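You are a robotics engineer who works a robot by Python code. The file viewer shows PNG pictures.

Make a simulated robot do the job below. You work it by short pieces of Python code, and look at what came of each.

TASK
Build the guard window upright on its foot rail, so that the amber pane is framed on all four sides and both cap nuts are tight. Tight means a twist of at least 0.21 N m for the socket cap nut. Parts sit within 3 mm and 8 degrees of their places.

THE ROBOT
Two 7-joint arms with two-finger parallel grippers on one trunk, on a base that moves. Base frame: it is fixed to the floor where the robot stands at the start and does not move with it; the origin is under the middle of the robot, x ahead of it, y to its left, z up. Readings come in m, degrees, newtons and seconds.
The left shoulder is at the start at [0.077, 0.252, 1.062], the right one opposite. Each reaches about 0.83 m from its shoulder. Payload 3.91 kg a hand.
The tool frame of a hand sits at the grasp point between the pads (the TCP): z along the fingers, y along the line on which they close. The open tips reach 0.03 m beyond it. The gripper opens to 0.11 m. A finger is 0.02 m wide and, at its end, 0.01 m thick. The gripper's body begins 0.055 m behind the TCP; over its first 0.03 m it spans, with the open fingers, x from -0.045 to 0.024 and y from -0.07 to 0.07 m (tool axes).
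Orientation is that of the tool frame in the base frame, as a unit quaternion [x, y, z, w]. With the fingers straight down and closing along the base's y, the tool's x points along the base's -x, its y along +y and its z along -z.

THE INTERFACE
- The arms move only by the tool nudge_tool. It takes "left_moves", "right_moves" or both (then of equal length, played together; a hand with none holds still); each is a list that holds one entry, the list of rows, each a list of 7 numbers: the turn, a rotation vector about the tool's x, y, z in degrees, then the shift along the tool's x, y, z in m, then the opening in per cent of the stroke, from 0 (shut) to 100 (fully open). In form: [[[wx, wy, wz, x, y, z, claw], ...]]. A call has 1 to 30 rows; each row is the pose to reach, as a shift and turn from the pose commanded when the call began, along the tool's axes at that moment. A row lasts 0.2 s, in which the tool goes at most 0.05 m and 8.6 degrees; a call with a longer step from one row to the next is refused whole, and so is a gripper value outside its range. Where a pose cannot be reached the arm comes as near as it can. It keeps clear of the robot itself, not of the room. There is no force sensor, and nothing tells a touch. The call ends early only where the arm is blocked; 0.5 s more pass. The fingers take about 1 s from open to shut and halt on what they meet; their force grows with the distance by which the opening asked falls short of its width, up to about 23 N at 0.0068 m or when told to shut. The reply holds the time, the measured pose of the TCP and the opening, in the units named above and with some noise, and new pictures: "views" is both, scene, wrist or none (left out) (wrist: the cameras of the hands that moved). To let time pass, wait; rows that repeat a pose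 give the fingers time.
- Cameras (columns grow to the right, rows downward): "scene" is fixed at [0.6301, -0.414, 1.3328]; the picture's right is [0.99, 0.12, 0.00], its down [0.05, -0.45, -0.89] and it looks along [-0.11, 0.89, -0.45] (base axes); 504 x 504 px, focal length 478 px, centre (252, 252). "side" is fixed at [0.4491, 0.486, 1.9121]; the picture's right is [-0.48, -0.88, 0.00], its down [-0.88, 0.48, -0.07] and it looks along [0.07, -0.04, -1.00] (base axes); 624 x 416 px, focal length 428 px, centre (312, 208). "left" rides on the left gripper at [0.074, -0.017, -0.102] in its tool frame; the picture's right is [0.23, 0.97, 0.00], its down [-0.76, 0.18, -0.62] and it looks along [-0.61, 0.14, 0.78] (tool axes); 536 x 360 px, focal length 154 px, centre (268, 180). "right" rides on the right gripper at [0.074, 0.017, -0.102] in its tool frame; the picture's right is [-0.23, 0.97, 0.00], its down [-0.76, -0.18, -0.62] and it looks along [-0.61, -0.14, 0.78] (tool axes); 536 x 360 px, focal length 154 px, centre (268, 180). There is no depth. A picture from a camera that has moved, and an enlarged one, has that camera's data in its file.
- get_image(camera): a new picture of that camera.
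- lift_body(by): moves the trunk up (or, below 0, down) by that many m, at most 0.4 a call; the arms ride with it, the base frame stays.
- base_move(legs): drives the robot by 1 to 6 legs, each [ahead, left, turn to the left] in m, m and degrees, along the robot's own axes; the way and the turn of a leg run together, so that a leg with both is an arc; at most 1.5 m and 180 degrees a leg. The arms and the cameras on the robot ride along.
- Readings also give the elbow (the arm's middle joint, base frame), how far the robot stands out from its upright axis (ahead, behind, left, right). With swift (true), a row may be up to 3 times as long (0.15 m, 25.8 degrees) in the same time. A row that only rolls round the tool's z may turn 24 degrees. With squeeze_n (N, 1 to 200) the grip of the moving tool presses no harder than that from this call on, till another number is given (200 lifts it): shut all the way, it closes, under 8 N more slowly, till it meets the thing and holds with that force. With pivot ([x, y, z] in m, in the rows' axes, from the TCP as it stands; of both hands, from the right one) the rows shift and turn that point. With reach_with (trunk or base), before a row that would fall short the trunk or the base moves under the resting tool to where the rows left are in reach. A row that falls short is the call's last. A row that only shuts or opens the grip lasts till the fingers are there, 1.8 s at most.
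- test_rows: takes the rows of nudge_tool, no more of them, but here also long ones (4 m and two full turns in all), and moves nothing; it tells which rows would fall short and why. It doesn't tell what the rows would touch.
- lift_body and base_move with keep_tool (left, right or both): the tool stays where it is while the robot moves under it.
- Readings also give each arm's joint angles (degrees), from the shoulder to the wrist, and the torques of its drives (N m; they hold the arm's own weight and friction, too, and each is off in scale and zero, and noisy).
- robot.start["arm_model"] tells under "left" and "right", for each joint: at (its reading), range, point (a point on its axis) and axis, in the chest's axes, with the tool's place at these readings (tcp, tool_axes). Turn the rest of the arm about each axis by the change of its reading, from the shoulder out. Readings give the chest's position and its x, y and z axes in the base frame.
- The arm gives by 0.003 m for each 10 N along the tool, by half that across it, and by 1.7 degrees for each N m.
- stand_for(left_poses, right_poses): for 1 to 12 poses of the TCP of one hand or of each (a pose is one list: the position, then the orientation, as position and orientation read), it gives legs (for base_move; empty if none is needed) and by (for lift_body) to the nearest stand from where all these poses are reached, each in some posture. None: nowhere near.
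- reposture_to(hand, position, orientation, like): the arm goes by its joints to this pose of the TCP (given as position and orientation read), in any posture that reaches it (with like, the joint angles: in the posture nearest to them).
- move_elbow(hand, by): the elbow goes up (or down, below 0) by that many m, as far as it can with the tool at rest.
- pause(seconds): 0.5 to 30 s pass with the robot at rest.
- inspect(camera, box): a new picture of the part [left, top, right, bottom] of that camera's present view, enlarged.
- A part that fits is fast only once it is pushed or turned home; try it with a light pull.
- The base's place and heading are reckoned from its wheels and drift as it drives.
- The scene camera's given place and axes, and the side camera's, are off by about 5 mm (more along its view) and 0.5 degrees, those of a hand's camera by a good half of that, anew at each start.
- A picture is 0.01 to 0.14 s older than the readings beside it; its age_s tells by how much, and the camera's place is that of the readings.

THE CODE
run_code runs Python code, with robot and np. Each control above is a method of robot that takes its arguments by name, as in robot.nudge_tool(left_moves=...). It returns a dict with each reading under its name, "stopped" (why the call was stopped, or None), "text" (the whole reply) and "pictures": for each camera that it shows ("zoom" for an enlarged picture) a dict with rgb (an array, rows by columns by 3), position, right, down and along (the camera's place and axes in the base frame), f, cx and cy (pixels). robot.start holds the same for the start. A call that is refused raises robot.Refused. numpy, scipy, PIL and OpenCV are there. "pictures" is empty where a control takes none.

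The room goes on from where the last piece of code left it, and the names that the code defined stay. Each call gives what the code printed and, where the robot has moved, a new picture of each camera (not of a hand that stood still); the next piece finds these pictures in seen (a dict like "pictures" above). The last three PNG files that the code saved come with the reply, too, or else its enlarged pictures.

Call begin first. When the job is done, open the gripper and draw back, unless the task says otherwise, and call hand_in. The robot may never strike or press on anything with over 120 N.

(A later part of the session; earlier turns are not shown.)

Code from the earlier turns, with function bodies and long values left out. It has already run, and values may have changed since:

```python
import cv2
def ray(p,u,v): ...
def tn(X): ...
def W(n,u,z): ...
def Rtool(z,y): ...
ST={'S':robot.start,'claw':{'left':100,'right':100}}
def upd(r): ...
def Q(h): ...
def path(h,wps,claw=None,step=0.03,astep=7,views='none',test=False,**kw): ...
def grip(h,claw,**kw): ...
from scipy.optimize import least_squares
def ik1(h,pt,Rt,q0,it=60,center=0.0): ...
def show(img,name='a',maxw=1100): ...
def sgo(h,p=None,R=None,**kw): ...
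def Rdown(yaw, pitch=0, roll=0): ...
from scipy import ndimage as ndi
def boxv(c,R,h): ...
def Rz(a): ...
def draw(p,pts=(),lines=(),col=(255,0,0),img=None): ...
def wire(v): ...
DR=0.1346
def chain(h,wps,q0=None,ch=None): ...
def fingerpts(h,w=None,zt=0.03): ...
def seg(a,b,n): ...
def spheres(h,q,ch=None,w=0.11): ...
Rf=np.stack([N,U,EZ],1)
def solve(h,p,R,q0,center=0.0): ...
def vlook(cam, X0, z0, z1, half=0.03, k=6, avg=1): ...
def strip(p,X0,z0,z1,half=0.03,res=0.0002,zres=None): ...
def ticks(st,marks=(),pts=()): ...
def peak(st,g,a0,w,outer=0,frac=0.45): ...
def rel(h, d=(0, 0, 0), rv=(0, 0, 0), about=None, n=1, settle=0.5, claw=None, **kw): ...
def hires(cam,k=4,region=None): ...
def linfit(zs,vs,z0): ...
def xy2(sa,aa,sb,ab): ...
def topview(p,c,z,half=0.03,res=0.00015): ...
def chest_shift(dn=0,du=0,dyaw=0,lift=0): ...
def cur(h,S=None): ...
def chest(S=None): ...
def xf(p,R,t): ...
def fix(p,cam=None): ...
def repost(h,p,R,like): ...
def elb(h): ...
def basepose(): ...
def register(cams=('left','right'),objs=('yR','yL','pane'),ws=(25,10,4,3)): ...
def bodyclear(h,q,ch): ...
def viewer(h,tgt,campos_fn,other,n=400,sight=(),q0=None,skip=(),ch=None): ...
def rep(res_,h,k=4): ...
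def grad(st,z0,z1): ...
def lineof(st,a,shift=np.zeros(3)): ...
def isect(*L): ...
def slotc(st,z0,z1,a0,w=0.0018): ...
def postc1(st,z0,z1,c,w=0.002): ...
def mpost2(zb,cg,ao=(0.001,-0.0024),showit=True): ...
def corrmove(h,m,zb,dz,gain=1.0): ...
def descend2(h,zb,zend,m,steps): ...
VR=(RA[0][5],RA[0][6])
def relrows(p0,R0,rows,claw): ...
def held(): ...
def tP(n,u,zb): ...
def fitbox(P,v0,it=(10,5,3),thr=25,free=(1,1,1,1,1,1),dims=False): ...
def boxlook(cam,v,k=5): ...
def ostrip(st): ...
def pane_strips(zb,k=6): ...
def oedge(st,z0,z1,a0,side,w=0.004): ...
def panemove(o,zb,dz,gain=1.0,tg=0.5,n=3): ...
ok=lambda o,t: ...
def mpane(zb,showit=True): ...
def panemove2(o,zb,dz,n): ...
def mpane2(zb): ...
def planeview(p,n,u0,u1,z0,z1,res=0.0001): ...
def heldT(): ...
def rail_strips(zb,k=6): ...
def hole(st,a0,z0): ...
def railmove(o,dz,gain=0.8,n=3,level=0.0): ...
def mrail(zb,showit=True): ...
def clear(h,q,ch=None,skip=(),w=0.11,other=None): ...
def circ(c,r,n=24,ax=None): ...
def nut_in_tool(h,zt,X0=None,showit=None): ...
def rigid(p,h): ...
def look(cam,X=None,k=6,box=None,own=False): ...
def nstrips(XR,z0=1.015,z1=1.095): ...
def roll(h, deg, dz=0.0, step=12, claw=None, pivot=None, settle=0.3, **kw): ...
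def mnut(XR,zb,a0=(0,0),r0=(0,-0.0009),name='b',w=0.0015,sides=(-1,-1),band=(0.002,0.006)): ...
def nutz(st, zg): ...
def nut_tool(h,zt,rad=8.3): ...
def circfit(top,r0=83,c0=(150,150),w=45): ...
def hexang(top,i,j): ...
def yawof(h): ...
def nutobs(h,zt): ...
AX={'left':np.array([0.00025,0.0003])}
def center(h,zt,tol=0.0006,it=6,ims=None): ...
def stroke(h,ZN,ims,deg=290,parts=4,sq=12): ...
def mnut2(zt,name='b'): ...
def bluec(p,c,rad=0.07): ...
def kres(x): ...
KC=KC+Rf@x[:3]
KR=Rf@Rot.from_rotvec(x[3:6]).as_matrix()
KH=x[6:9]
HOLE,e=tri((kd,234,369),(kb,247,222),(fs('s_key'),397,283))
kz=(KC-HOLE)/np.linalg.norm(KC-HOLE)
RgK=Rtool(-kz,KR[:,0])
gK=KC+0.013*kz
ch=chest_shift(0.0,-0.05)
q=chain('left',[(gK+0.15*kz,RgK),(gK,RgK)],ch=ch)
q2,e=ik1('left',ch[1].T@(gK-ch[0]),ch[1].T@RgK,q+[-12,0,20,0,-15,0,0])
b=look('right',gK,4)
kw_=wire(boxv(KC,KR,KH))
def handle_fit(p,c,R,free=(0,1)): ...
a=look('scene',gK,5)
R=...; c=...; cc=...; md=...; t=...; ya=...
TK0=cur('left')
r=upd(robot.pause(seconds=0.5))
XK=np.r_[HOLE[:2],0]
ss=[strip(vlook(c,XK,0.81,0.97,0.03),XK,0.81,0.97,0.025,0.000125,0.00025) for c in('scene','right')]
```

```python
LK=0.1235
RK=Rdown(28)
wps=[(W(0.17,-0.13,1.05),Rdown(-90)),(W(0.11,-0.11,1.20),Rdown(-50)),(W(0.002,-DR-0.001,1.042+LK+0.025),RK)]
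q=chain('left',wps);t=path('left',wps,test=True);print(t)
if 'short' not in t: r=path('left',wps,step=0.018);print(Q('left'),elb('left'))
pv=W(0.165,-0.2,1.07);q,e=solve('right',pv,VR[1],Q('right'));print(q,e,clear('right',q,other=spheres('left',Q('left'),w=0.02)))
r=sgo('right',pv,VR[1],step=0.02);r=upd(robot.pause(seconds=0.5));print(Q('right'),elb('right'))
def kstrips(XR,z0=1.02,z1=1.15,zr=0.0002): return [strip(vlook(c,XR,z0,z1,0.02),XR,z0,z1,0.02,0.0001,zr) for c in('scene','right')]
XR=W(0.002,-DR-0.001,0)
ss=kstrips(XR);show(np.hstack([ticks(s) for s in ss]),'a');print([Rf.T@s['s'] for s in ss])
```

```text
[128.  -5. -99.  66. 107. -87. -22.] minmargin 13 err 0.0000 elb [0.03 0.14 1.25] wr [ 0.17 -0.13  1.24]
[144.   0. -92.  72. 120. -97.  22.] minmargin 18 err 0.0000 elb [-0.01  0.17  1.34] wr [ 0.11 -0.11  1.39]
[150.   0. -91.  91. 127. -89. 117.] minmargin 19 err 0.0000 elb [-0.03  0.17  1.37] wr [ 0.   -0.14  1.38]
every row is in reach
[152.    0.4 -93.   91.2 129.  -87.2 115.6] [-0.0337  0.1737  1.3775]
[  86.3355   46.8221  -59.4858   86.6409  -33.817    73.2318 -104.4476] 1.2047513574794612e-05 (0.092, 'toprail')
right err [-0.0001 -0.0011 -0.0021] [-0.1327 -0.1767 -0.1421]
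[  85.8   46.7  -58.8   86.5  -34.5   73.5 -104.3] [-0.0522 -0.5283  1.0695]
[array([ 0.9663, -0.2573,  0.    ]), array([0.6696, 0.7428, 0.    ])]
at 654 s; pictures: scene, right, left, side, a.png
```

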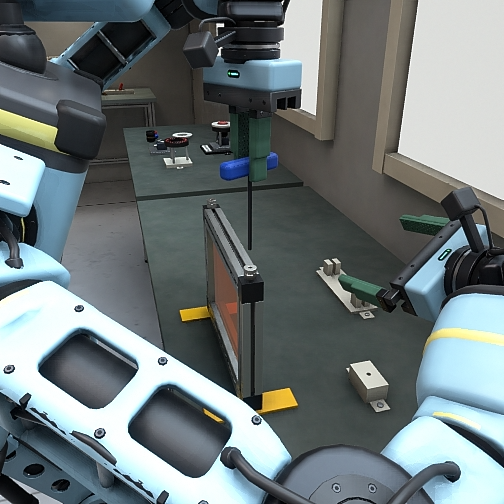

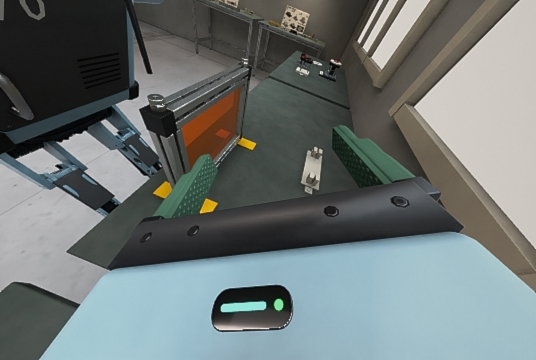

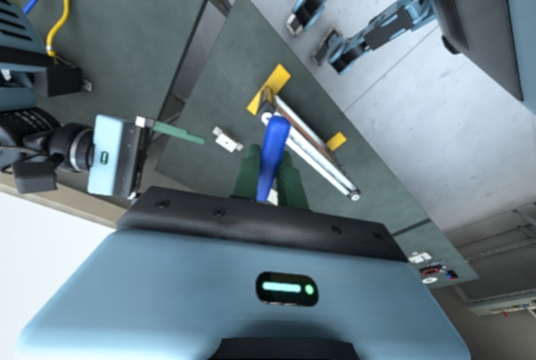

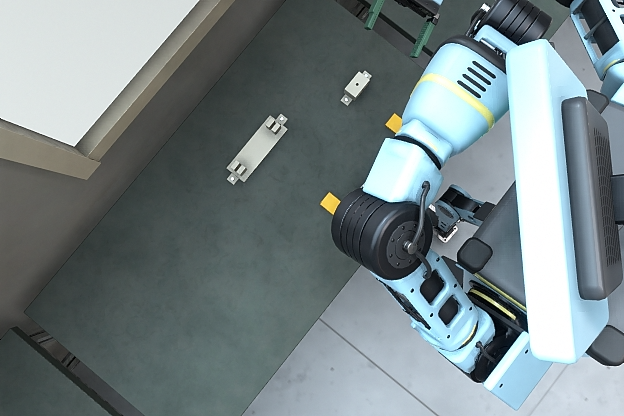

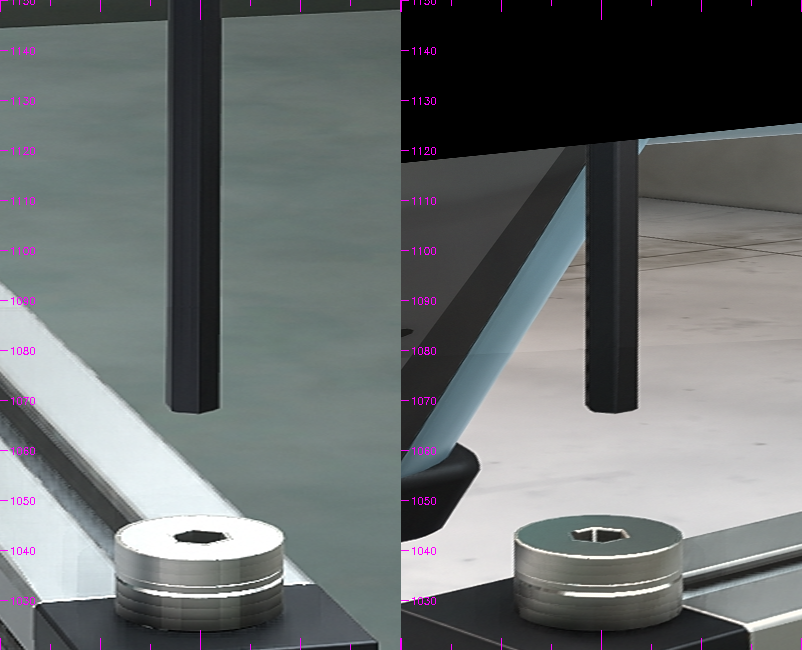

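```python
def mkey(XR,zt,a0=None,zn=1.0425,name='a',nut0=(0,0)):
    ss=kstrips(XR,1.025,zt+0.04,0.00015);o=[];PP=[];zs=[]
    for st,n0 in zip(ss,nut0):
        g=grad(st,zn-0.0045,zn-0.002);l,r=peak(st,g,n0-0.00845,0.002,-1,0.25),peak(st,g,n0+0.00845,0.002,1,0.25)
        zb=max(zt,zn+0.006)+0.003;m=(st['z']>zb)&(st['z']<zb+0.012);v=np.median(st['img'][m].astype(float).mean(2),0)
        sm=ndi.uniform_filter1d(v,50);ia=np.abs(st['a']-n0)<0.005;c=st['a'][ia][sm[ia].argmin()]
        g=grad(st,zb,zb+0.012);kl,kr=peak(st,g,c-0.0027,0.001),peak(st,g,c+0.0027,0.001)
        o.append((kl+kr)/2-(l+r)/2);PP.append([q for q in[(l,zn-.003),(r,zn-.003),(kl,zb+.005),(kr,zb+.005)] if not np.isnan(q[0])]);print('  nut %.2f(%.1f) key %.2f(%.1f)'%((l+r)*500,(r-l)*1e3,(kl+kr)*500,(kr-kl)*1e3))
    d=np.linalg.solve([(Rf.T@s['s'])[:2] for s in ss],o);print('off',d*1000)
    if name: show(np.hstack([ticks(s,pts=P) for s,P in zip(ss,PP)]),name)
    return d
d=mkey(XR,1.068,name=None);r=rel('left',(-0.5*d[0],-0.5*d[1],-0.018),n=5);zt=1.050
d=mkey(XR,zt,name=None);r=rel('left',(-0.4*d[0],-0.4*d[1],-0.004),n=2);zt=1.046
for i in range(6):
    d=mkey(XR,zt)
    if np.linalg.norm(d)<0.00025 or not np.linalg.norm(d)<0.003: break
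    r=rel('left',(-0.4*d[0],-0.4*d[1],0))
print(tn(cur('left')[0]),yawof('left'),r['left_joint torques'])
```

```text
nut -0.76(18.4) key -0.77(5.4)
  nut -0.09(17.3) key 1.01(5.2)
off [0.3132 1.2063]
  nut -0.50(18.0) key -0.34(5.4)
  nut 0.79(19.1) key -0.54(5.2)
off [-0.2504 -1.5622]
  nut -0.76(18.4) key -0.48(5.3)
  nut -0.28(16.9) key 0.31(5.2)
off [0.4073 0.4284]
  nut -0.77(18.4) key -1.45(5.4)
  nut -0.06(17.3) key -0.16(5.2)
off [-0.5928  0.4045]
  nut -0.76(18.4) key -1.40(5.4)
  nut 0.80(19.1) key -0.12(5.2)
off [-0.799  -0.5237]
  nut -0.77(18.5) key -0.38(5.4)
  nut -0.07(17.3) key 1.26(5.2)
off [0.7092 1.1482]
  nut -0.76(18.4) key -0.40(5.4)
  nut -0.06(17.3) key 0.34(5.2)
off [0.4208 0.1661]
  nut -0.77(18.4) key -0.38(5.4)
  nut 0.82(19.1) key 0.37(5.2)
off [ 0.1925 -0.7786]
[ 0.0029 -0.1357  1.1695] -152.08385822282025 [15.46, 4.14, 6.84, -5.81, -0.01, 0.0, -0.01]
at 663 s; pictures: scene, left, side, a.png
```

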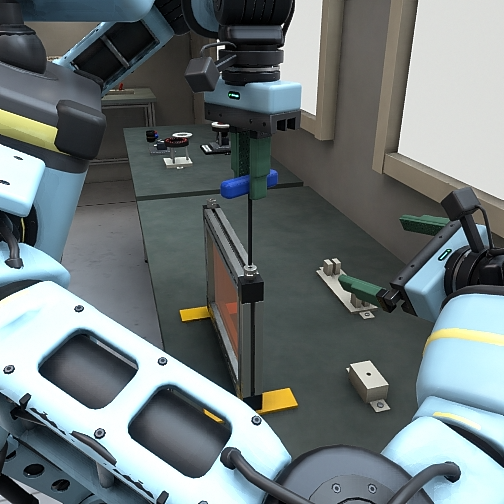

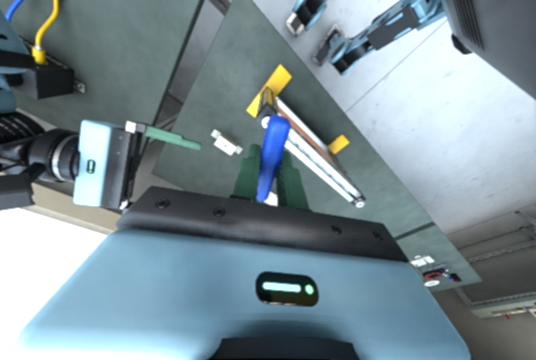

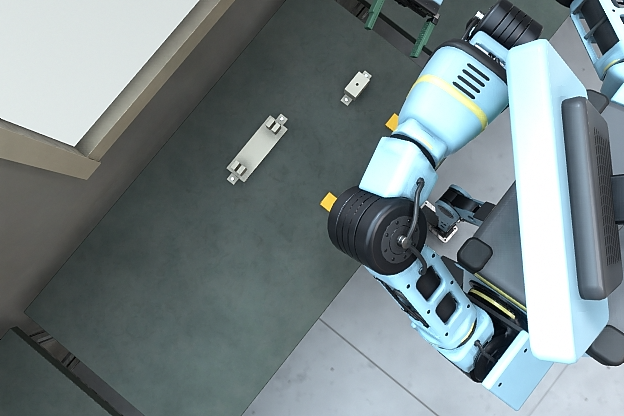

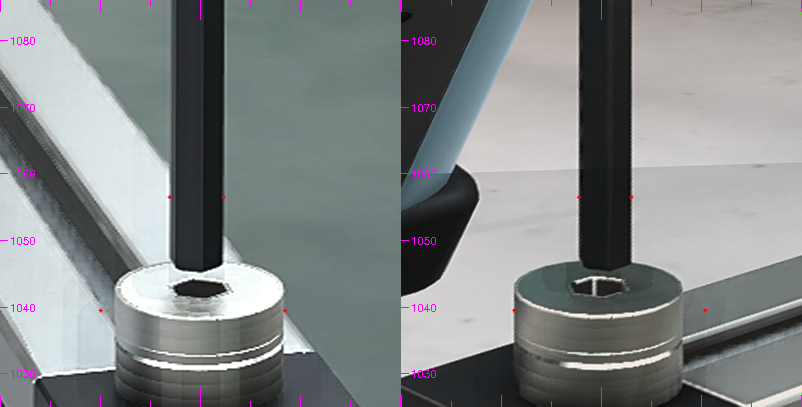

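```python
def mkey(XR,zt,zn=1.0425,name='a',nut0=(-0.00005,-0.0003),sides=(1,-1)):
    ss=kstrips(XR,1.025,max(zt,zn)+0.035,0.00015);o=[];PP=[];zs=[]
    for st,n0,sd_ in zip(ss,nut0,sides):
        g=grad(st,zn-0.005,zn-0.002);e=peak(st,g,n0+sd_*0.00845,0.001);e2=peak(st,g,e-sd_*0.0169,0.0004)
        nc=(e+e2)/2 if not np.isnan(e2) else e-sd_*0.00845
        zb=max(zt,zn+0.006)+0.003;m=(st['z']>zb)&(st['z']<zb+0.012);v=np.median(st['img'][m].astype(float).mean(2),0)
        sm=ndi.uniform_filter1d(v,50);ia=np.abs(st['a']-n0)<0.005;c=st['a'][ia][sm[ia].argmin()]
        g=grad(st,zb,zb+0.012);kl,kr=peak(st,g,c-0.0027,0.001),peak(st,g,c+0.0027,0.001)
        o.append((kl+kr)/2-nc);PP.append([q for q in[(e,zn-.003),(e2,zn-.003),(kl,zb+.005),(kr,zb+.005)] if not np.isnan(q[0])]);zs.append('nut %.2f(%.1f) key %.2f(%.1f)'%(nc*1e3,abs(e-e2)*1e3,(kl+kr)*500,(kr-kl)*1e3))
    d=np.linalg.solve([(Rf.T@s['s'])[:2] for s in ss],o);print(' | '.join(zs),'off',d*1000)
    if name: show(np.hstack([ticks(s,pts=P) for s,P in zip(ss,PP)]),name)
    return d
def servo(zt,it=10,tol=0.00025,**kw):
    for i in range(it):
        d=mkey(XR,zt,**kw)
        if np.linalg.norm(d)<tol or not np.linalg.norm(d)<0.003 or i==it-1: break
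        r=rel('left',(-0.3*d[0],-0.3*d[1],0))
    return d
d=servo(1.046)
```

```text
nut -0.05(17.1) key -0.37(5.4) | nut -0.29(16.9) key 0.37(5.2) off [-0.0787  0.9668]
nut -0.05(17.1) key -0.37(5.4) | nut -0.30(16.9) key 0.37(5.2) off [-0.0735  0.9717]
nut -0.05(17.1) key -0.37(5.4) | nut -0.29(16.9) key 0.38(5.2) off [-0.0758  0.9751]
nut -0.05(17.1) key -0.36(5.4) | nut -0.30(16.9) key 0.37(5.2) off [-0.0664  0.9542]
nut -0.05(17.1) key -0.36(5.4) | nut -0.29(16.9) key 0.37(5.2) off [-0.0649  0.9584]
nut -0.05(17.1) key -0.36(5.4) | nut -0.29(16.9) key 0.37(5.2) off [-0.0679  0.9526]
nut -0.05(17.1) key -0.42(5.4) | nut -0.28(16.9) key 0.32(5.2) off [-0.1406  0.9309]
nut -0.05(17.1) key -0.40(5.4) | nut -0.29(16.9) key -0.58(5.2) off [-0.3835 -0.0466]
nut -0.05(17.1) key -0.40(5.4) | nut -0.29(16.9) key -0.55(5.2) off [-0.3619 -0.0143]
nut -0.05(17.1) key 0.61(5.4) | nut -0.29(16.9) key -0.06(5.3) off [ 0.6159 -0.2458]
at 670 s; pictures: scene, side, a.png
```

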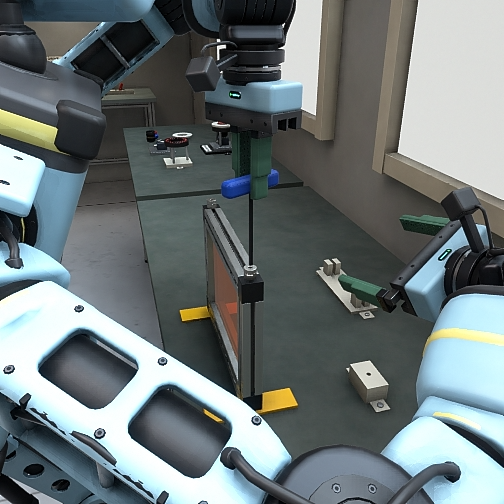

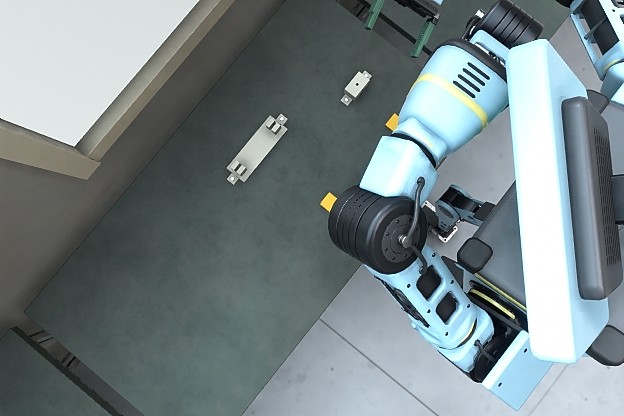

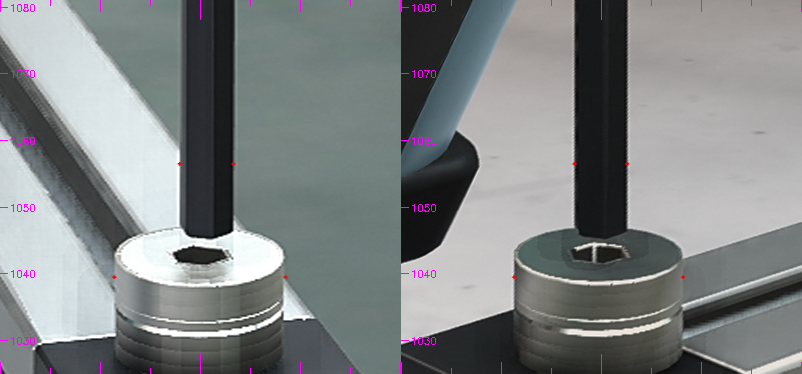

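```python
def handle_z(XR,zg):
    # height at which the dark shaft meets the blue handle, in the scene strip
    st=strip(vlook('scene',XR,zg-0.02,zg+0.02,0.012),XR,zg-0.02,zg+0.02,0.006,0.0002,0.0001);im=st['img'][:,22:39].astype(float).mean(1)
    dark=(im.max(1)<60)&(im[:,2]-im[:,0]<18);k=len(dark)-1
    while k>0 and dark[k]: k-=1
    return st['z'][k]
h0=handle_z(XR,1.146);print(h0)
r=rel('left',(-0.0002,0.0001,-0.003),n=2);print(handle_z(XR,1.143)-h0,r['left_joint torques']);d=mkey(XR,1.043,name='a')
r=rel('left',(0,0,-0.0025),n=2);print(handle_z(XR,1.143)-h0,r['left_joint torques']);d=mkey(XR,1.043,name='b')
```

```text
1.1436000000000024
-0.0035999999999998256 [15.35, 4.54, 7.02, -5.84, 0.0, -0.02, 0.03]
nut -0.05(17.1) key 0.61(5.4) | nut -0.28(16.9) key -0.04(5.3) off [ 0.6198 -0.2255]
-0.005699999999999594 [15.69, 3.81, 6.72, -5.9, -0.12, -0.05, -0.02]
nut 0.10(16.8) key 0.09(5.4) | nut -0.26(16.9) key -0.25(5.3) off [-0.011   0.0328]
at 673 s; pictures: scene, left, side, a.png, b.png
```

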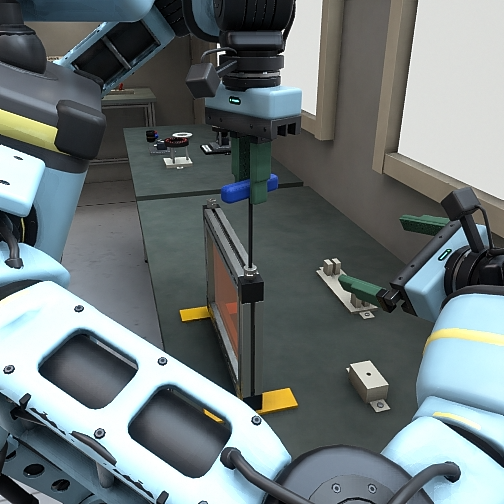

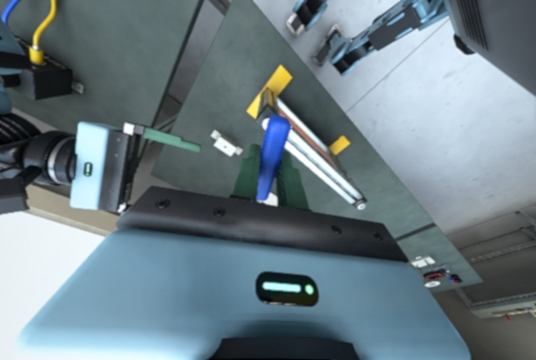

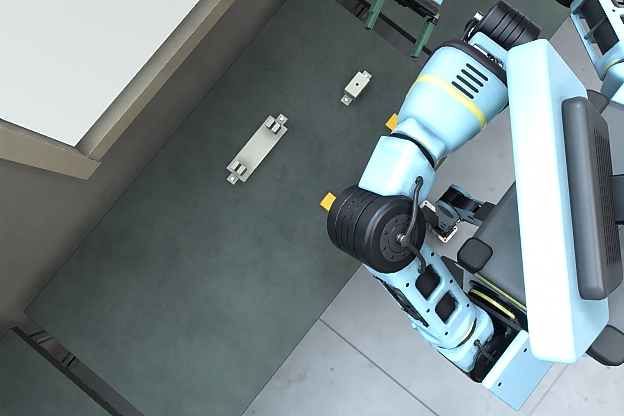

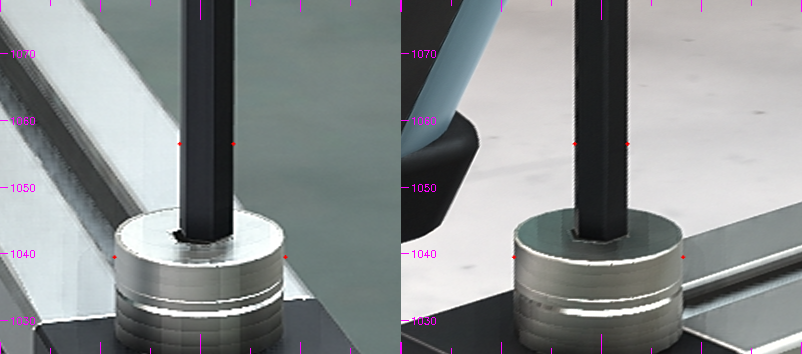

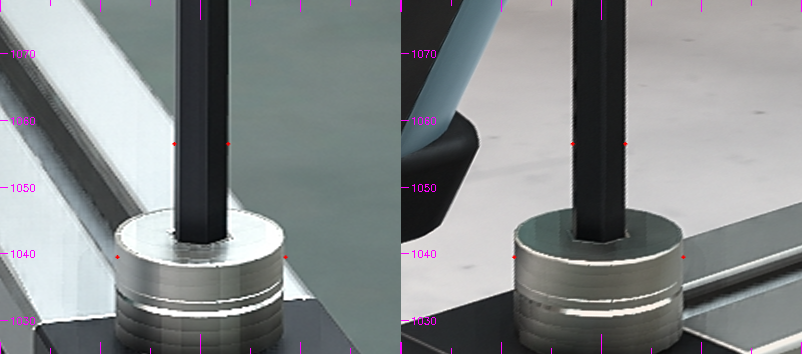

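```python
hl=handle_z(XR,1.138)
for i in range(4):
    r=rel('left',(0,0,-0.0015),n=2);h=handle_z(XR,1.137);print(round((h-h0)*1000,1),r['left_joint torques'],tn(cur('left')[0]))
    if hl-h<0.0003 and r['left_joint torques'][0]<14.5: break
    hl=h
d=mkey(XR,1.043,name='b')
def tq(h,n=6):
    A=[]
    for i in range(n): r=upd(robot.pause(seconds=0.5));A.append(r[h+'_joint torques'])
    return np.mean(A,0)
print(tq('left'))
```

```text
-7.0 [15.54, 4.34, 7.02, -5.83, -0.06, 0.03, 0.0] [ 0.0028 -0.1367  1.1633]
-8.0 [15.74, 4.12, 6.92, -5.52, -0.12, 0.01, 0.02] [ 0.0032 -0.1367  1.1611]
-9.0 [14.96, 3.12, 6.55, -5.39, 0.08, 0.38, 0.0] [ 0.0036 -0.1366  1.159 ]
-8.6 [13.39, 3.03, 5.74, -4.38, 0.07, 0.29, 0.05] [ 0.0036 -0.1363  1.159 ]
nut -0.03(17.1) key -0.04(5.3) | nut -0.25(16.9) key -0.40(5.2) off [-0.0475 -0.1622]
[13.645   3.0583  5.6667 -4.4467  0.0117  0.2767 -0.005 ]
at 680 s; pictures: scene, left, side, b.png
```

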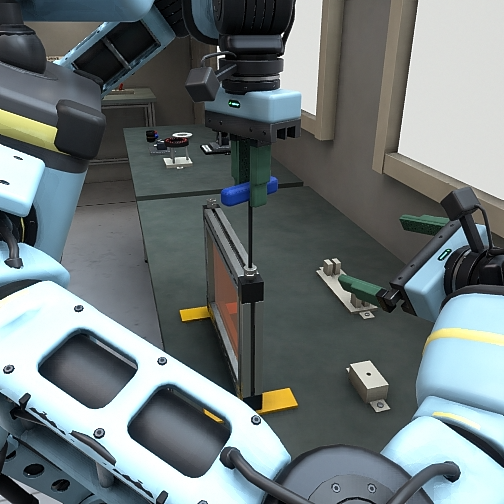

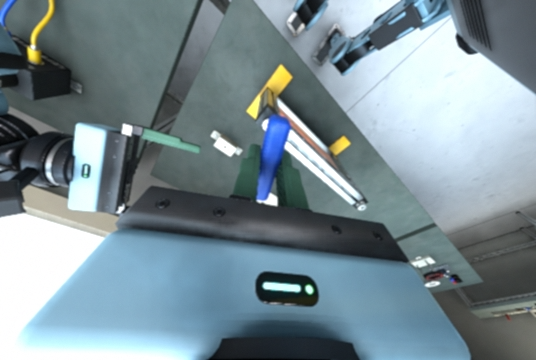

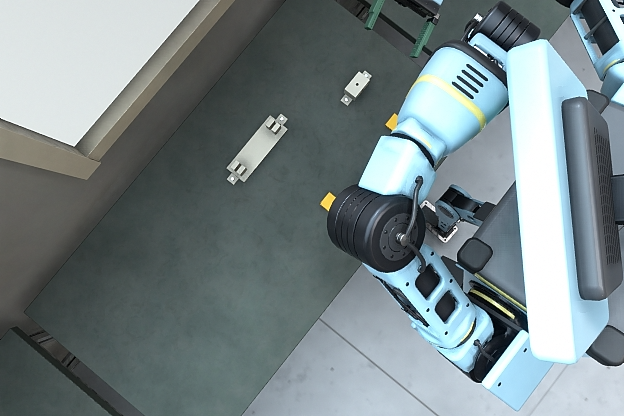

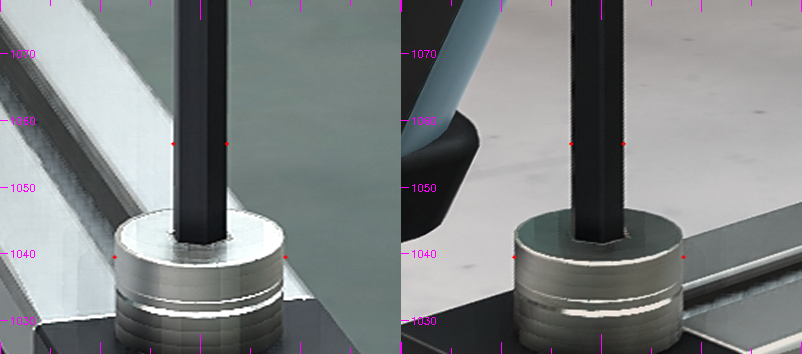

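```python
def leftend():
    X=W(0,DR,0);st=strip(vlook('scene',X,0.94,0.99,0.03),X,0.94,0.99,0.03,0.00015,0.0005);return peak(st,grad(st,0.95,0.975),-0.0155,0.004,-1,0.3)*1000
print('left end',leftend());tot=0;LOG=[]
for i in range(10):
    r=roll('left',6,step=3);tot+=6;t=tq('left',5);print(tot,Q('left')[6],round(yawof('left'),1),np.round(t,2),ST['S']['left_gripper_width'],'left end %.1f'%leftend());LOG.append((tot,t[6]))
    if abs(t[6])>0.27: break
d=mkey(XR,1.043,name='b');show(look('left',box=[200,90,340,184]),'a')
```

```text
left end -14.167310325737326
6 111.9 -157.9 [13.84  2.77  6.1  -4.8  -0.04  0.75  0.02] 0.0172 left end -14.2
12 106.9 -163.8 [13.87  2.72  5.91 -4.66 -0.25  0.49  0.01] 0.0172 left end -14.2
18 101.5 -169.9 [14.09  2.73  5.92 -3.86  0.06  0.07 -0.01] 0.0172 left end -14.2
24 96.2 -175.6 [13.91  2.38  6.15 -3.99  0.09  0.45 -0.02] 0.0172 left end -14.2
30 90.1 178.0 [14.19  2.91  5.92 -4.07 -0.24  0.2  -0.02] 0.0172 left end -14.1
36 85.1 172.3 [14.29  2.62  6.04 -3.86 -0.03  0.12 -0.03] 0.0172 left end -14.1
42 79.1 165.9 [13.74  2.18  5.66 -3.43 -0.25  0.22 -0.04] 0.0172 left end -14.1
48 73.8 160.3 [13.75  2.14  5.55 -3.4  -0.33  0.26 -0.04] 0.0172 left end -14.1
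54 67.8 154.1 [13.86  2.08  5.32 -3.45 -0.27  0.3  -0.01] 0.0172 left end -14.1
60 62.6 148.3 [13.77  1.9   5.59 -2.91  0.09  0.08  0.02] 0.0172 left end -14.1
nut -0.04(17.1) key -0.08(5.3) | nut -0.48(16.7) key -0.38(5.3) off [-0.0073  0.1428]
at 718 s; pictures: scene, left, side, b.png, a.png
```

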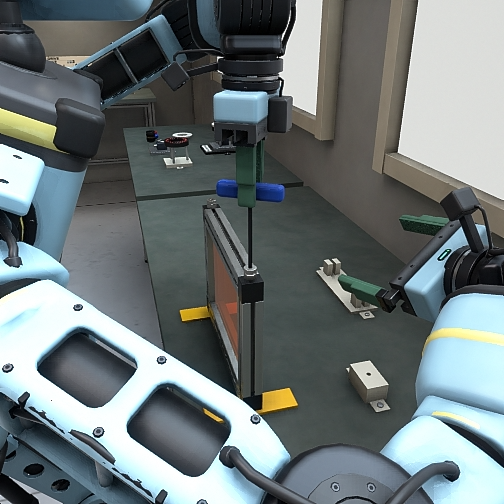

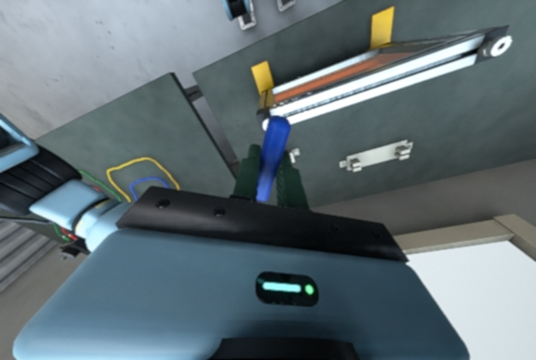

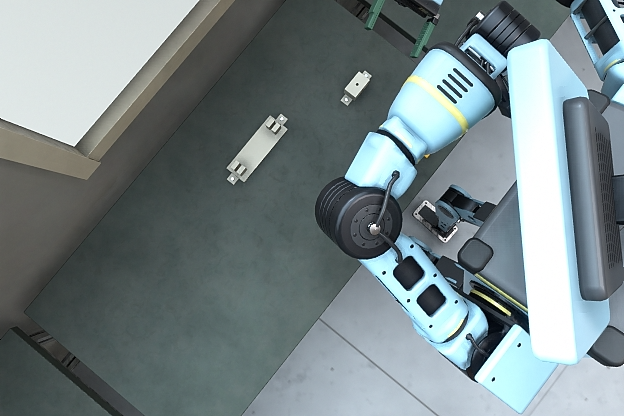

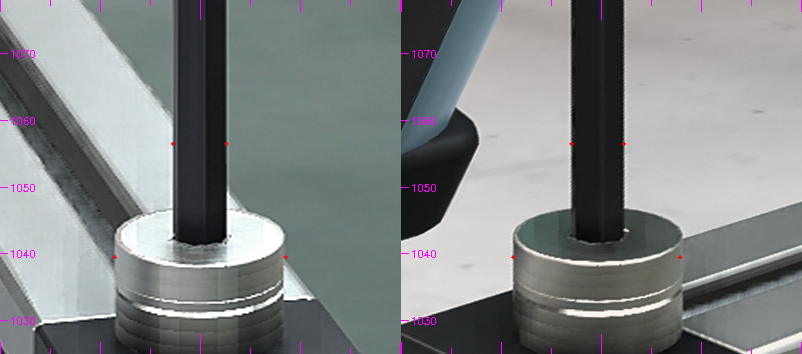

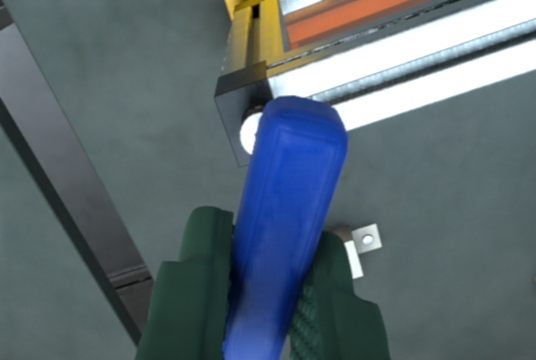

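```python
for i in range(16):
    r=roll('left',10,0.00003,step=4,settle=0);t0_=r['left_joint torques'][6];tot+=10;t=tq('left',4);print(tot,Q('left')[6],round(yawof('left'),1),t0_,np.round(t,2),ST['S']['left_gripper_width'],'left end %.1f'%leftend());LOG.append((tot,t[6]))
    if abs(t[6])>0.2: break
d=mkey(XR,1.043,name='b');show(look('left',box=[200,90,340,184]),'a')
```

```text
70 53.2 138.0 0.02 [14.56  1.96  6.26 -3.23  0.12  0.11  0.06] 0.0172 left end -14.1
80 43.6 128.2 -0.03 [14.55  2.04  6.16 -3.31 -0.13  0.16  0.  ] 0.0172 left end -14.1
90 34.2 118.0 0.03 [14.61  1.88  6.33 -2.99 -0.14  0.44  0.01] 0.0172 left end -14.1
100 24.8 108.3 -0.01 [14.61  1.81  6.36 -2.86 -0.2   0.44 -0.06] 0.0172 left end -14.1
110 15.4 98.3 -0.15 [13.68  1.18  5.19 -1.77  0.11  0.08 -0.05] 0.0172 left end -14.1
120 5.9 88.1 -0.05 [14.47  1.22  6.11 -2.17  0.13  0.36  0.02] 0.0172 left end -14.1
130 -3.9 78.2 0.06 [14.46  1.38  6.2  -2.34  0.06  0.4   0.04] 0.0172 left end -14.1
140 -13.7 68.0 -0.04 [14.49  1.39  6.33 -2.1   0.07  0.38  0.02] 0.0172 left end -14.1
150 -23.4 58.0 -0.01 [15.06  1.18  6.54 -2.11  0.01  0.4   0.01] 0.0172 left end -14.1
160 -33.7 48.4 -0.05 [14.38  1.4   5.69 -1.9  -0.08  0.22 -0.01] 0.0172 left end -14.1
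170 -43.5 38.0 -0.07 [14.38  0.98  5.74 -1.82 -0.02  0.26 -0.05] 0.0172 left end -14.1
180 -53.2 28.2 -0.09 [14.3   1.06  5.92 -1.7   0.04  0.42  0.01] 0.0172 left end -14.1
190 -64.2 18.0 0.12 [14.05  1.38  5.7  -2.22 -0.04  0.13  0.03] 0.0172 left end -14.1
200 -73.5 8.1 0.14 [13.43  0.95  4.99 -1.69 -0.06  0.39  0.08] 0.0172 left end -14.1
210 -83.5 -1.8 -0.02 [14.32  1.68  5.5  -2.26 -0.42  0.16  0.03] 0.0172 left end -14.1
220 -93.8 -11.7 -0.12 [13.85  1.59  5.36 -2.03 -0.21  0.04 -0.02] 0.0172 left end -14.1
nut -0.05(17.1) key -0.09(5.5) | nut -1.14(16.9) key -1.15(5.5) off [-0.0296  0.0133]
at 766 s; pictures: scene, left, side, b.png, a.png
```

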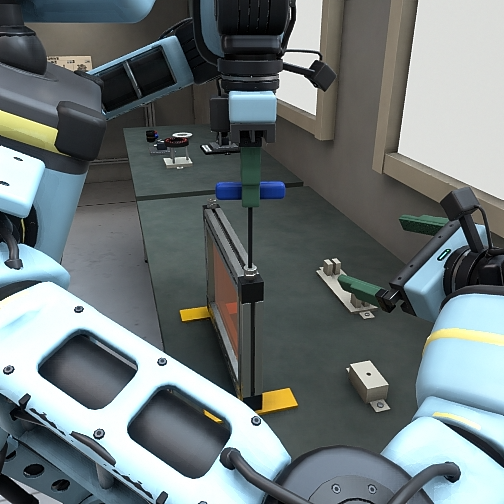

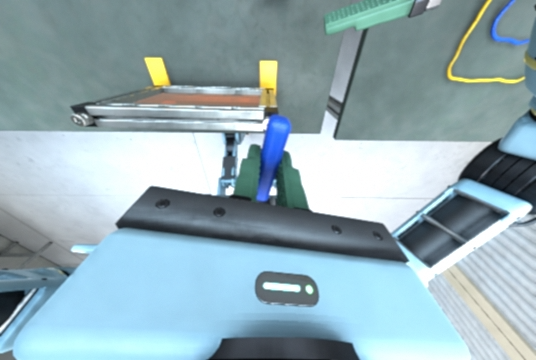

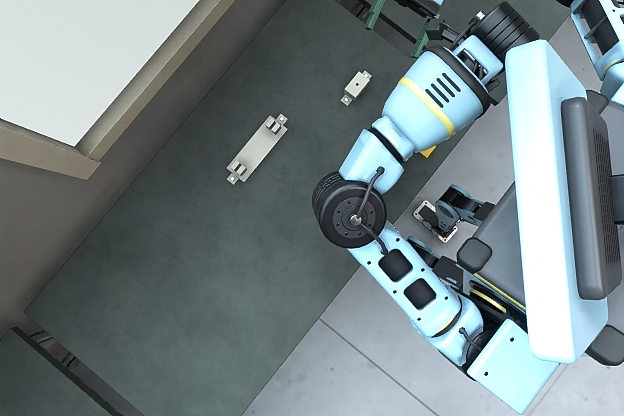

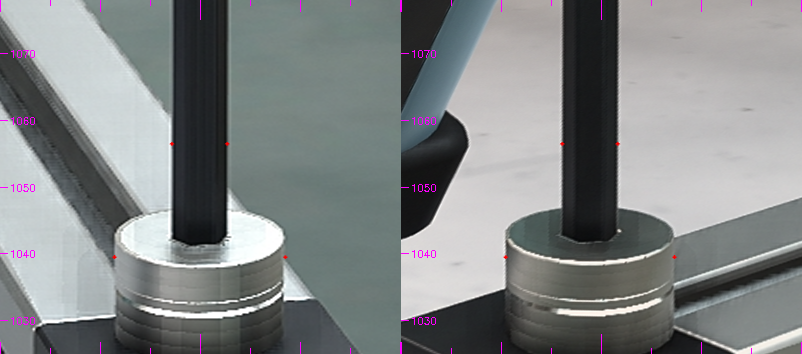

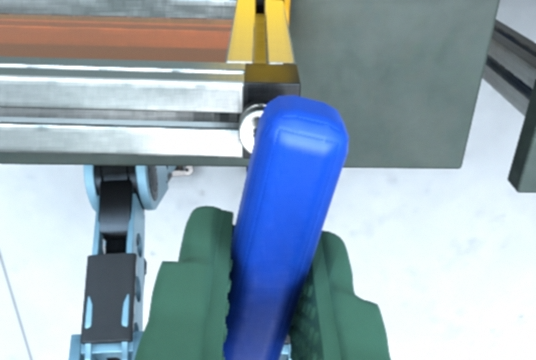

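```python
def sock():
    X=np.r_[XR[:2],1.0425];o=[]
    for c in('scene','right','left'):
        p=look(c,X,8);o.append(topview(p,X,1.0425,0.011,0.00008))
    return np.vstack(o)
ims=[sock()]
for i in range(3):
    r=roll('left',10,step=4);tot+=10;print(tot,Q('left')[6],round(yawof('left'),1),r['left_joint torques']);ims.append(sock())
show(np.hstack(ims),'a',1200)
```

```text
230 -103.7 -21.9 [14.28, 1.47, 5.24, -1.99, -0.48, 0.06, -0.11]
240 -112.8 -31.6 [13.92, 1.25, 5.65, -1.52, 0.02, 0.28, -0.07]
250 -124.2 -42.0 [13.71, 1.36, 5.12, -1.54, 0.01, 0.11, 0.11]
at 771 s; pictures: scene, left, side, a.png
```

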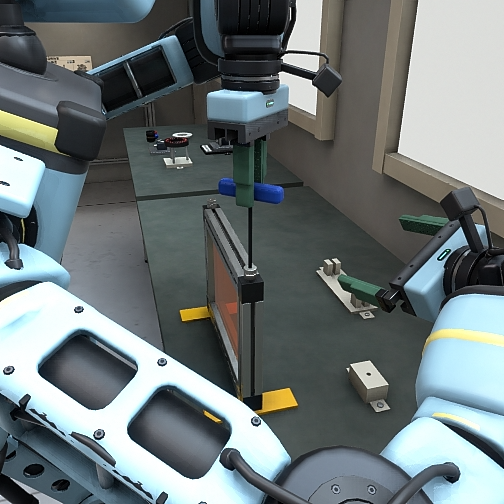

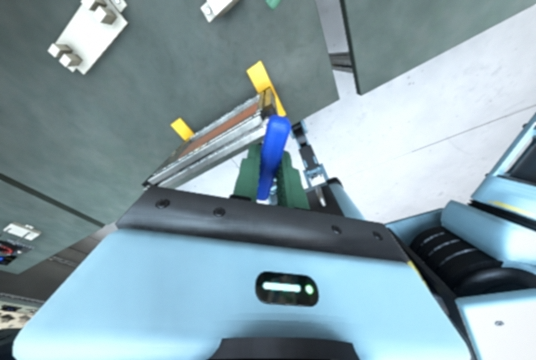

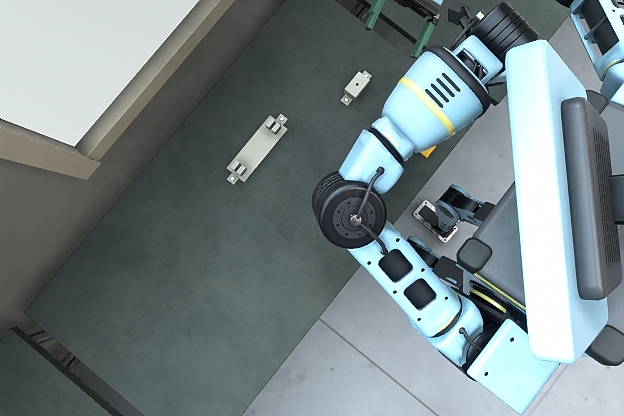

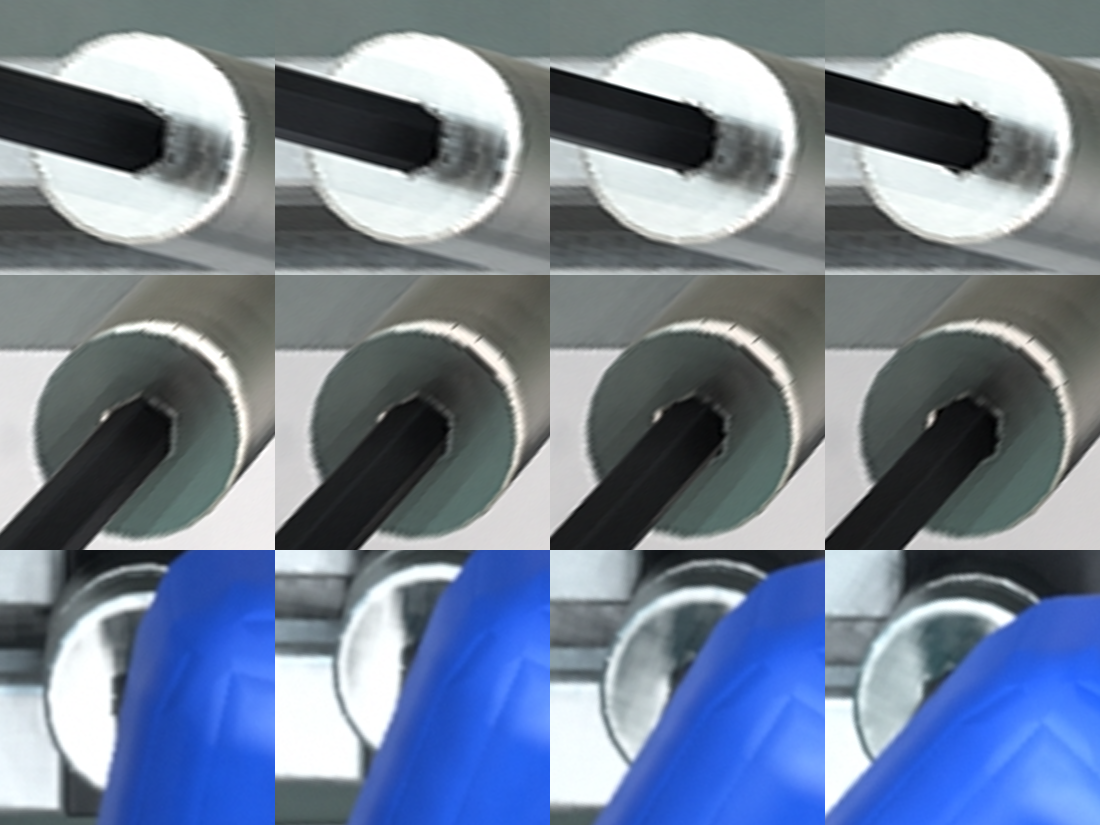

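```python
print(handle_z(XR,1.137)-h0,tq('left',6))
r=rel('left',(0,0,-0.003),n=3);print(handle_z(XR,1.137)-h0,tq('left',6),tn(cur('left')[0]))
ims=[]
for i in range(7):
    r=roll('left',6,step=3,settle=0);tot+=6;t=tq('left',8);print(tot,Q('left')[6],round(yawof('left'),1),np.round(t,3),ST['S']['left_gripper_width'],'%.1f'%((handle_z(XR,1.137)-h0)*1000),'left end %.1f'%leftend());ims.append(sock()[275:550,40:235])
    if abs(t[6])>0.33 or Q('left')[6]<-163: break
show(np.hstack(ims),'a',1400)
```

```text
-0.017999999999998906 [13.73    1.2633  5.2333 -1.84   -0.0167  0.1383  0.0483]
-0.017999999999998906 [12.3267  0.6367  3.9017 -1.0383  0.1117  0.2367  0.065 ] [ 0.0036 -0.1358  1.1598]
256 -130.0 -48.0 [11.706  0.635  3.271 -1.236 -0.316  0.376  0.003] 0.0172 -17.5 left end -14.1
262 -135.6 -53.9 [11.839  0.658  3.201 -1.089 -0.4    0.236  0.014] 0.0172 -16.8 left end -14.1
268 -141.2 -59.9 [10.971  0.055  2.751 -0.301  0.092  0.397 -0.024] 0.0172 -15.7 left end -14.1
274 -146.8 -65.7 [11.195  0.306  2.532 -0.582 -0.31   0.326 -0.029] 0.0172 -9.3 left end -14.1
280 -152.8 -71.7 [11.24   0.196  2.56  -0.728 -0.362  0.336 -0.056] 0.0172 -10.3 left end -14.1
286 -158.8 -77.8 [11.974  0.477  3.209 -0.842 -0.32   0.228 -0.08 ] 0.0172 -11.1 left end -14.1
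292 -164.2 -83.7 [11.933  0.272  3.445 -0.59   0.041  0.288 -0.073] 0.0172 -13.0 left end -14.1
at 811 s; pictures: scene, left, side, a.png
```

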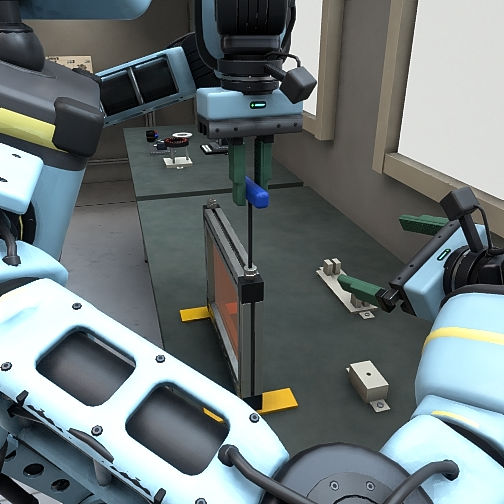

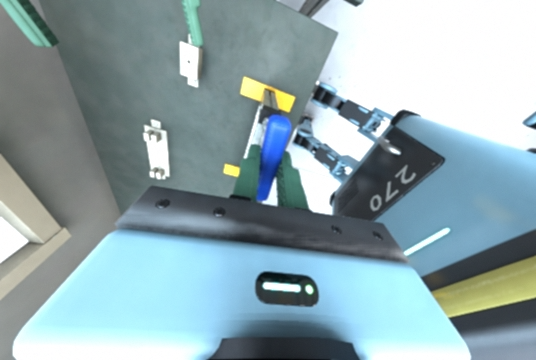

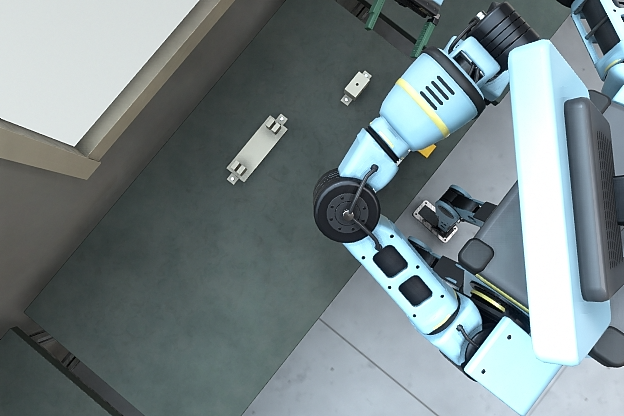

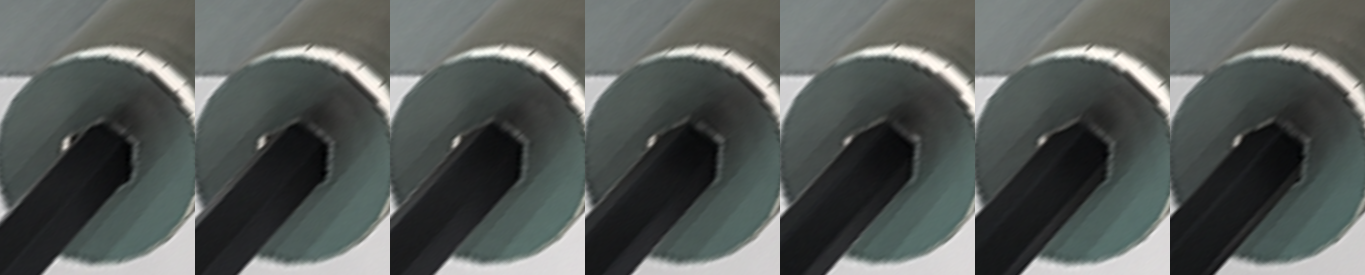

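```python
r=rel('left',(0,0,0.004),n=2)
r=roll('left',-15,step=4);tot-=15;print(Q('left')[6],yawof('left'),tq('left',6))
r=rel('left',(0,0,0.004),n=3);print(r['left_joint torques'],leftend())
r=rel('left',(0,0,0.02),n=5);print(r['left_joint torques'],tn(cur('left')[0]))
r=roll('left',-240,step=15);print(Q('left'),yawof('left'),tq('left',6))
def sockang(XR,cams=('scene','right'),zn=1.0422):
    X=np.r_[XR[:2],zn];o=[];A=[]
    for c in cams:
        p=look(c,X,8);top=topview(p,X,zn,0.015,0.0001);i,j,r=circfit(top,w=25);ha=hexang(top,i,j);b=np.radians(ha)
        v=-np.cos(b)*np.array([0,1.])-np.sin(b)*np.array([1.,0]);A.append(np.degrees(np.arctan2(v[1],v[0]))%60);im=top.copy()
        for k in range(6): cv2.circle(im,(int(i+34*np.cos(b+k*np.pi/3)),int(j+34*np.sin(b+k*np.pi/3))),2,(0,255,0),-1)
        o.append(im)
    return A,np.hstack(o)
A,im=sockang(XR);print(A,'key',(yawof('left')-90)%60);show(im,'a');ss=kstrips(XR,1.02,1.09,0.00015);show(np.hstack([ticks(s) for s in ss]),'b')
```

```text
-150.3 -69.16615739418671 [14.9833  1.4317  6.0983 -2.0983 -0.4067  0.25    0.03  ]
[16.96, 1.98, 7.97, -2.52, -0.15, 0.0, 0.03] -14.082401060563363
[16.41, 2.19, 7.61, -2.38, -0.05, -0.07, 0.07] [ 0.0018 -0.1364  1.1817]
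[152.1   0.  -94.4  91.6 129.3 -85.4  78.4] 171.11089222236782 [14.945   4.3917  6.6583 -6.1067 -0.0117 -0.0283  0.0283]
[np.float64(27.0), np.float64(22.0)] key 20.98403134427511
at 828 s; pictures: scene, left, side, a.png, b.png
```

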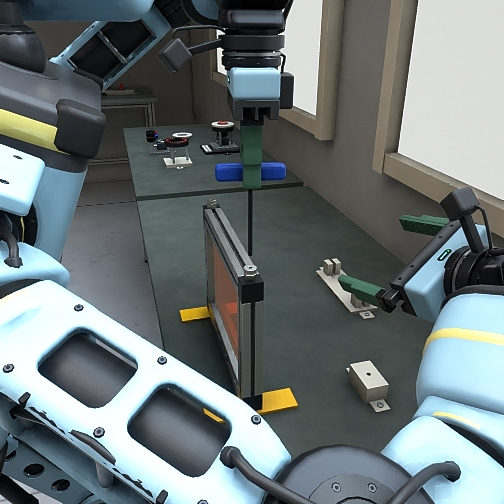

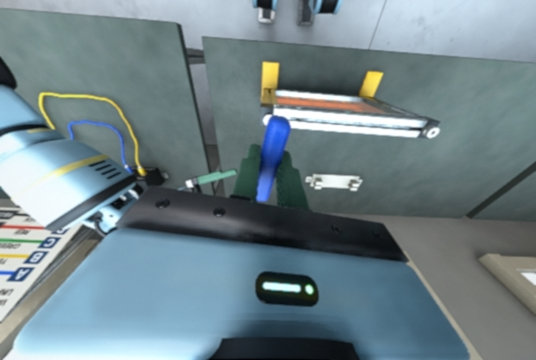

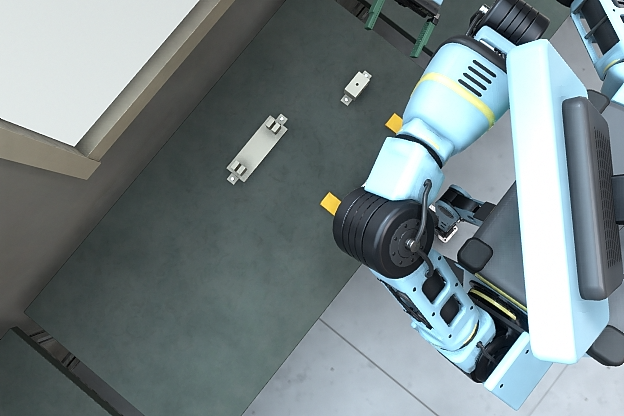

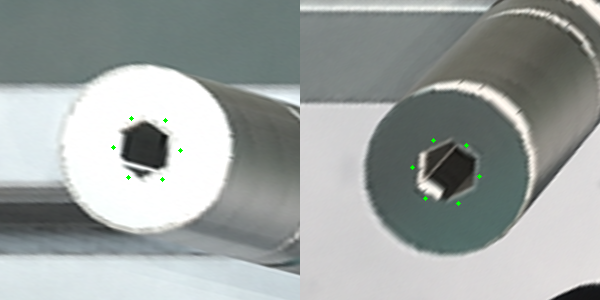

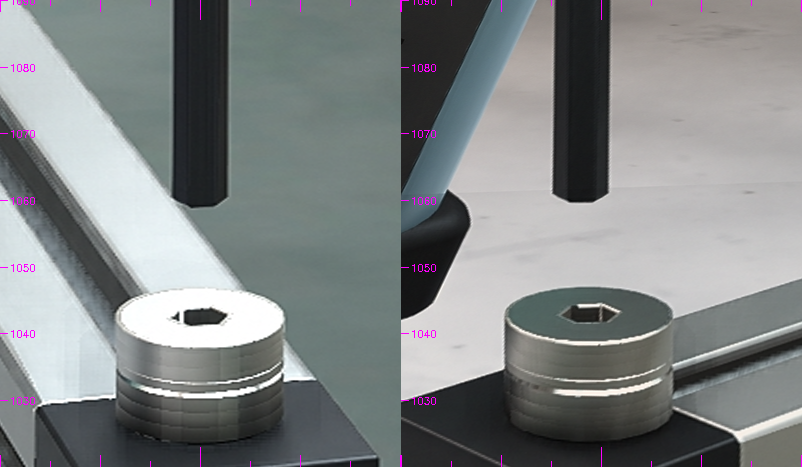

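```python
import inspect as _insp
r=robot.pause(seconds=0.5)
print(r['text'])
print(tn(cur('left')[0]), yawof('left'))
```

```text
t: 828.1
left_position: [0.5633, 0.1396, 1.1831]
left_orientation: [-0.113, 0.994, -0.003, -0.002]
left_gripper_width: 0.0172
left_joint angles: [152.1, 0.0, -94.4, 91.6, 129.3, -85.5, 78.4]
left_joint torques: [15.13, 4.38, 6.5, -6.23, -0.01, -0.04, 0.02]
left_elbow: [0.4166, 0.4099, 1.3774]
right_position: [0.7393, 0.1397, 1.0691]
right_orientation: [0.171, 0.757, 0.405, -0.483]
right_gripper_width: 0.1099
right_joint angles: [85.9, 46.8, -59.1, 86.5, -34.3, 73.4, -104.6]
right_joint torques: [16.9, 2.68, 7.23, 3.35, 0.88, -0.13, 0.05]
right_elbow: [0.6577, -0.2497, 1.0742]
trunk travel left (down, up): [-0.431, 0.083]
robot x, y, heading: [0.2135, 0.0822, 23.0]
stands out: [0.605, 0.28, 0.307, 0.556]
chest position: [0.247, 0.0963, 1.1784]
chest axes: [[0.8449, 0.3611, -0.3947], [-0.393, 0.9195, 0.0], [0.363, 0.1551, 0.9188]]
[ 0.0027 -0.1364  1.1831] 170.9840313442751
at 828 s; pictures: scene, side
```

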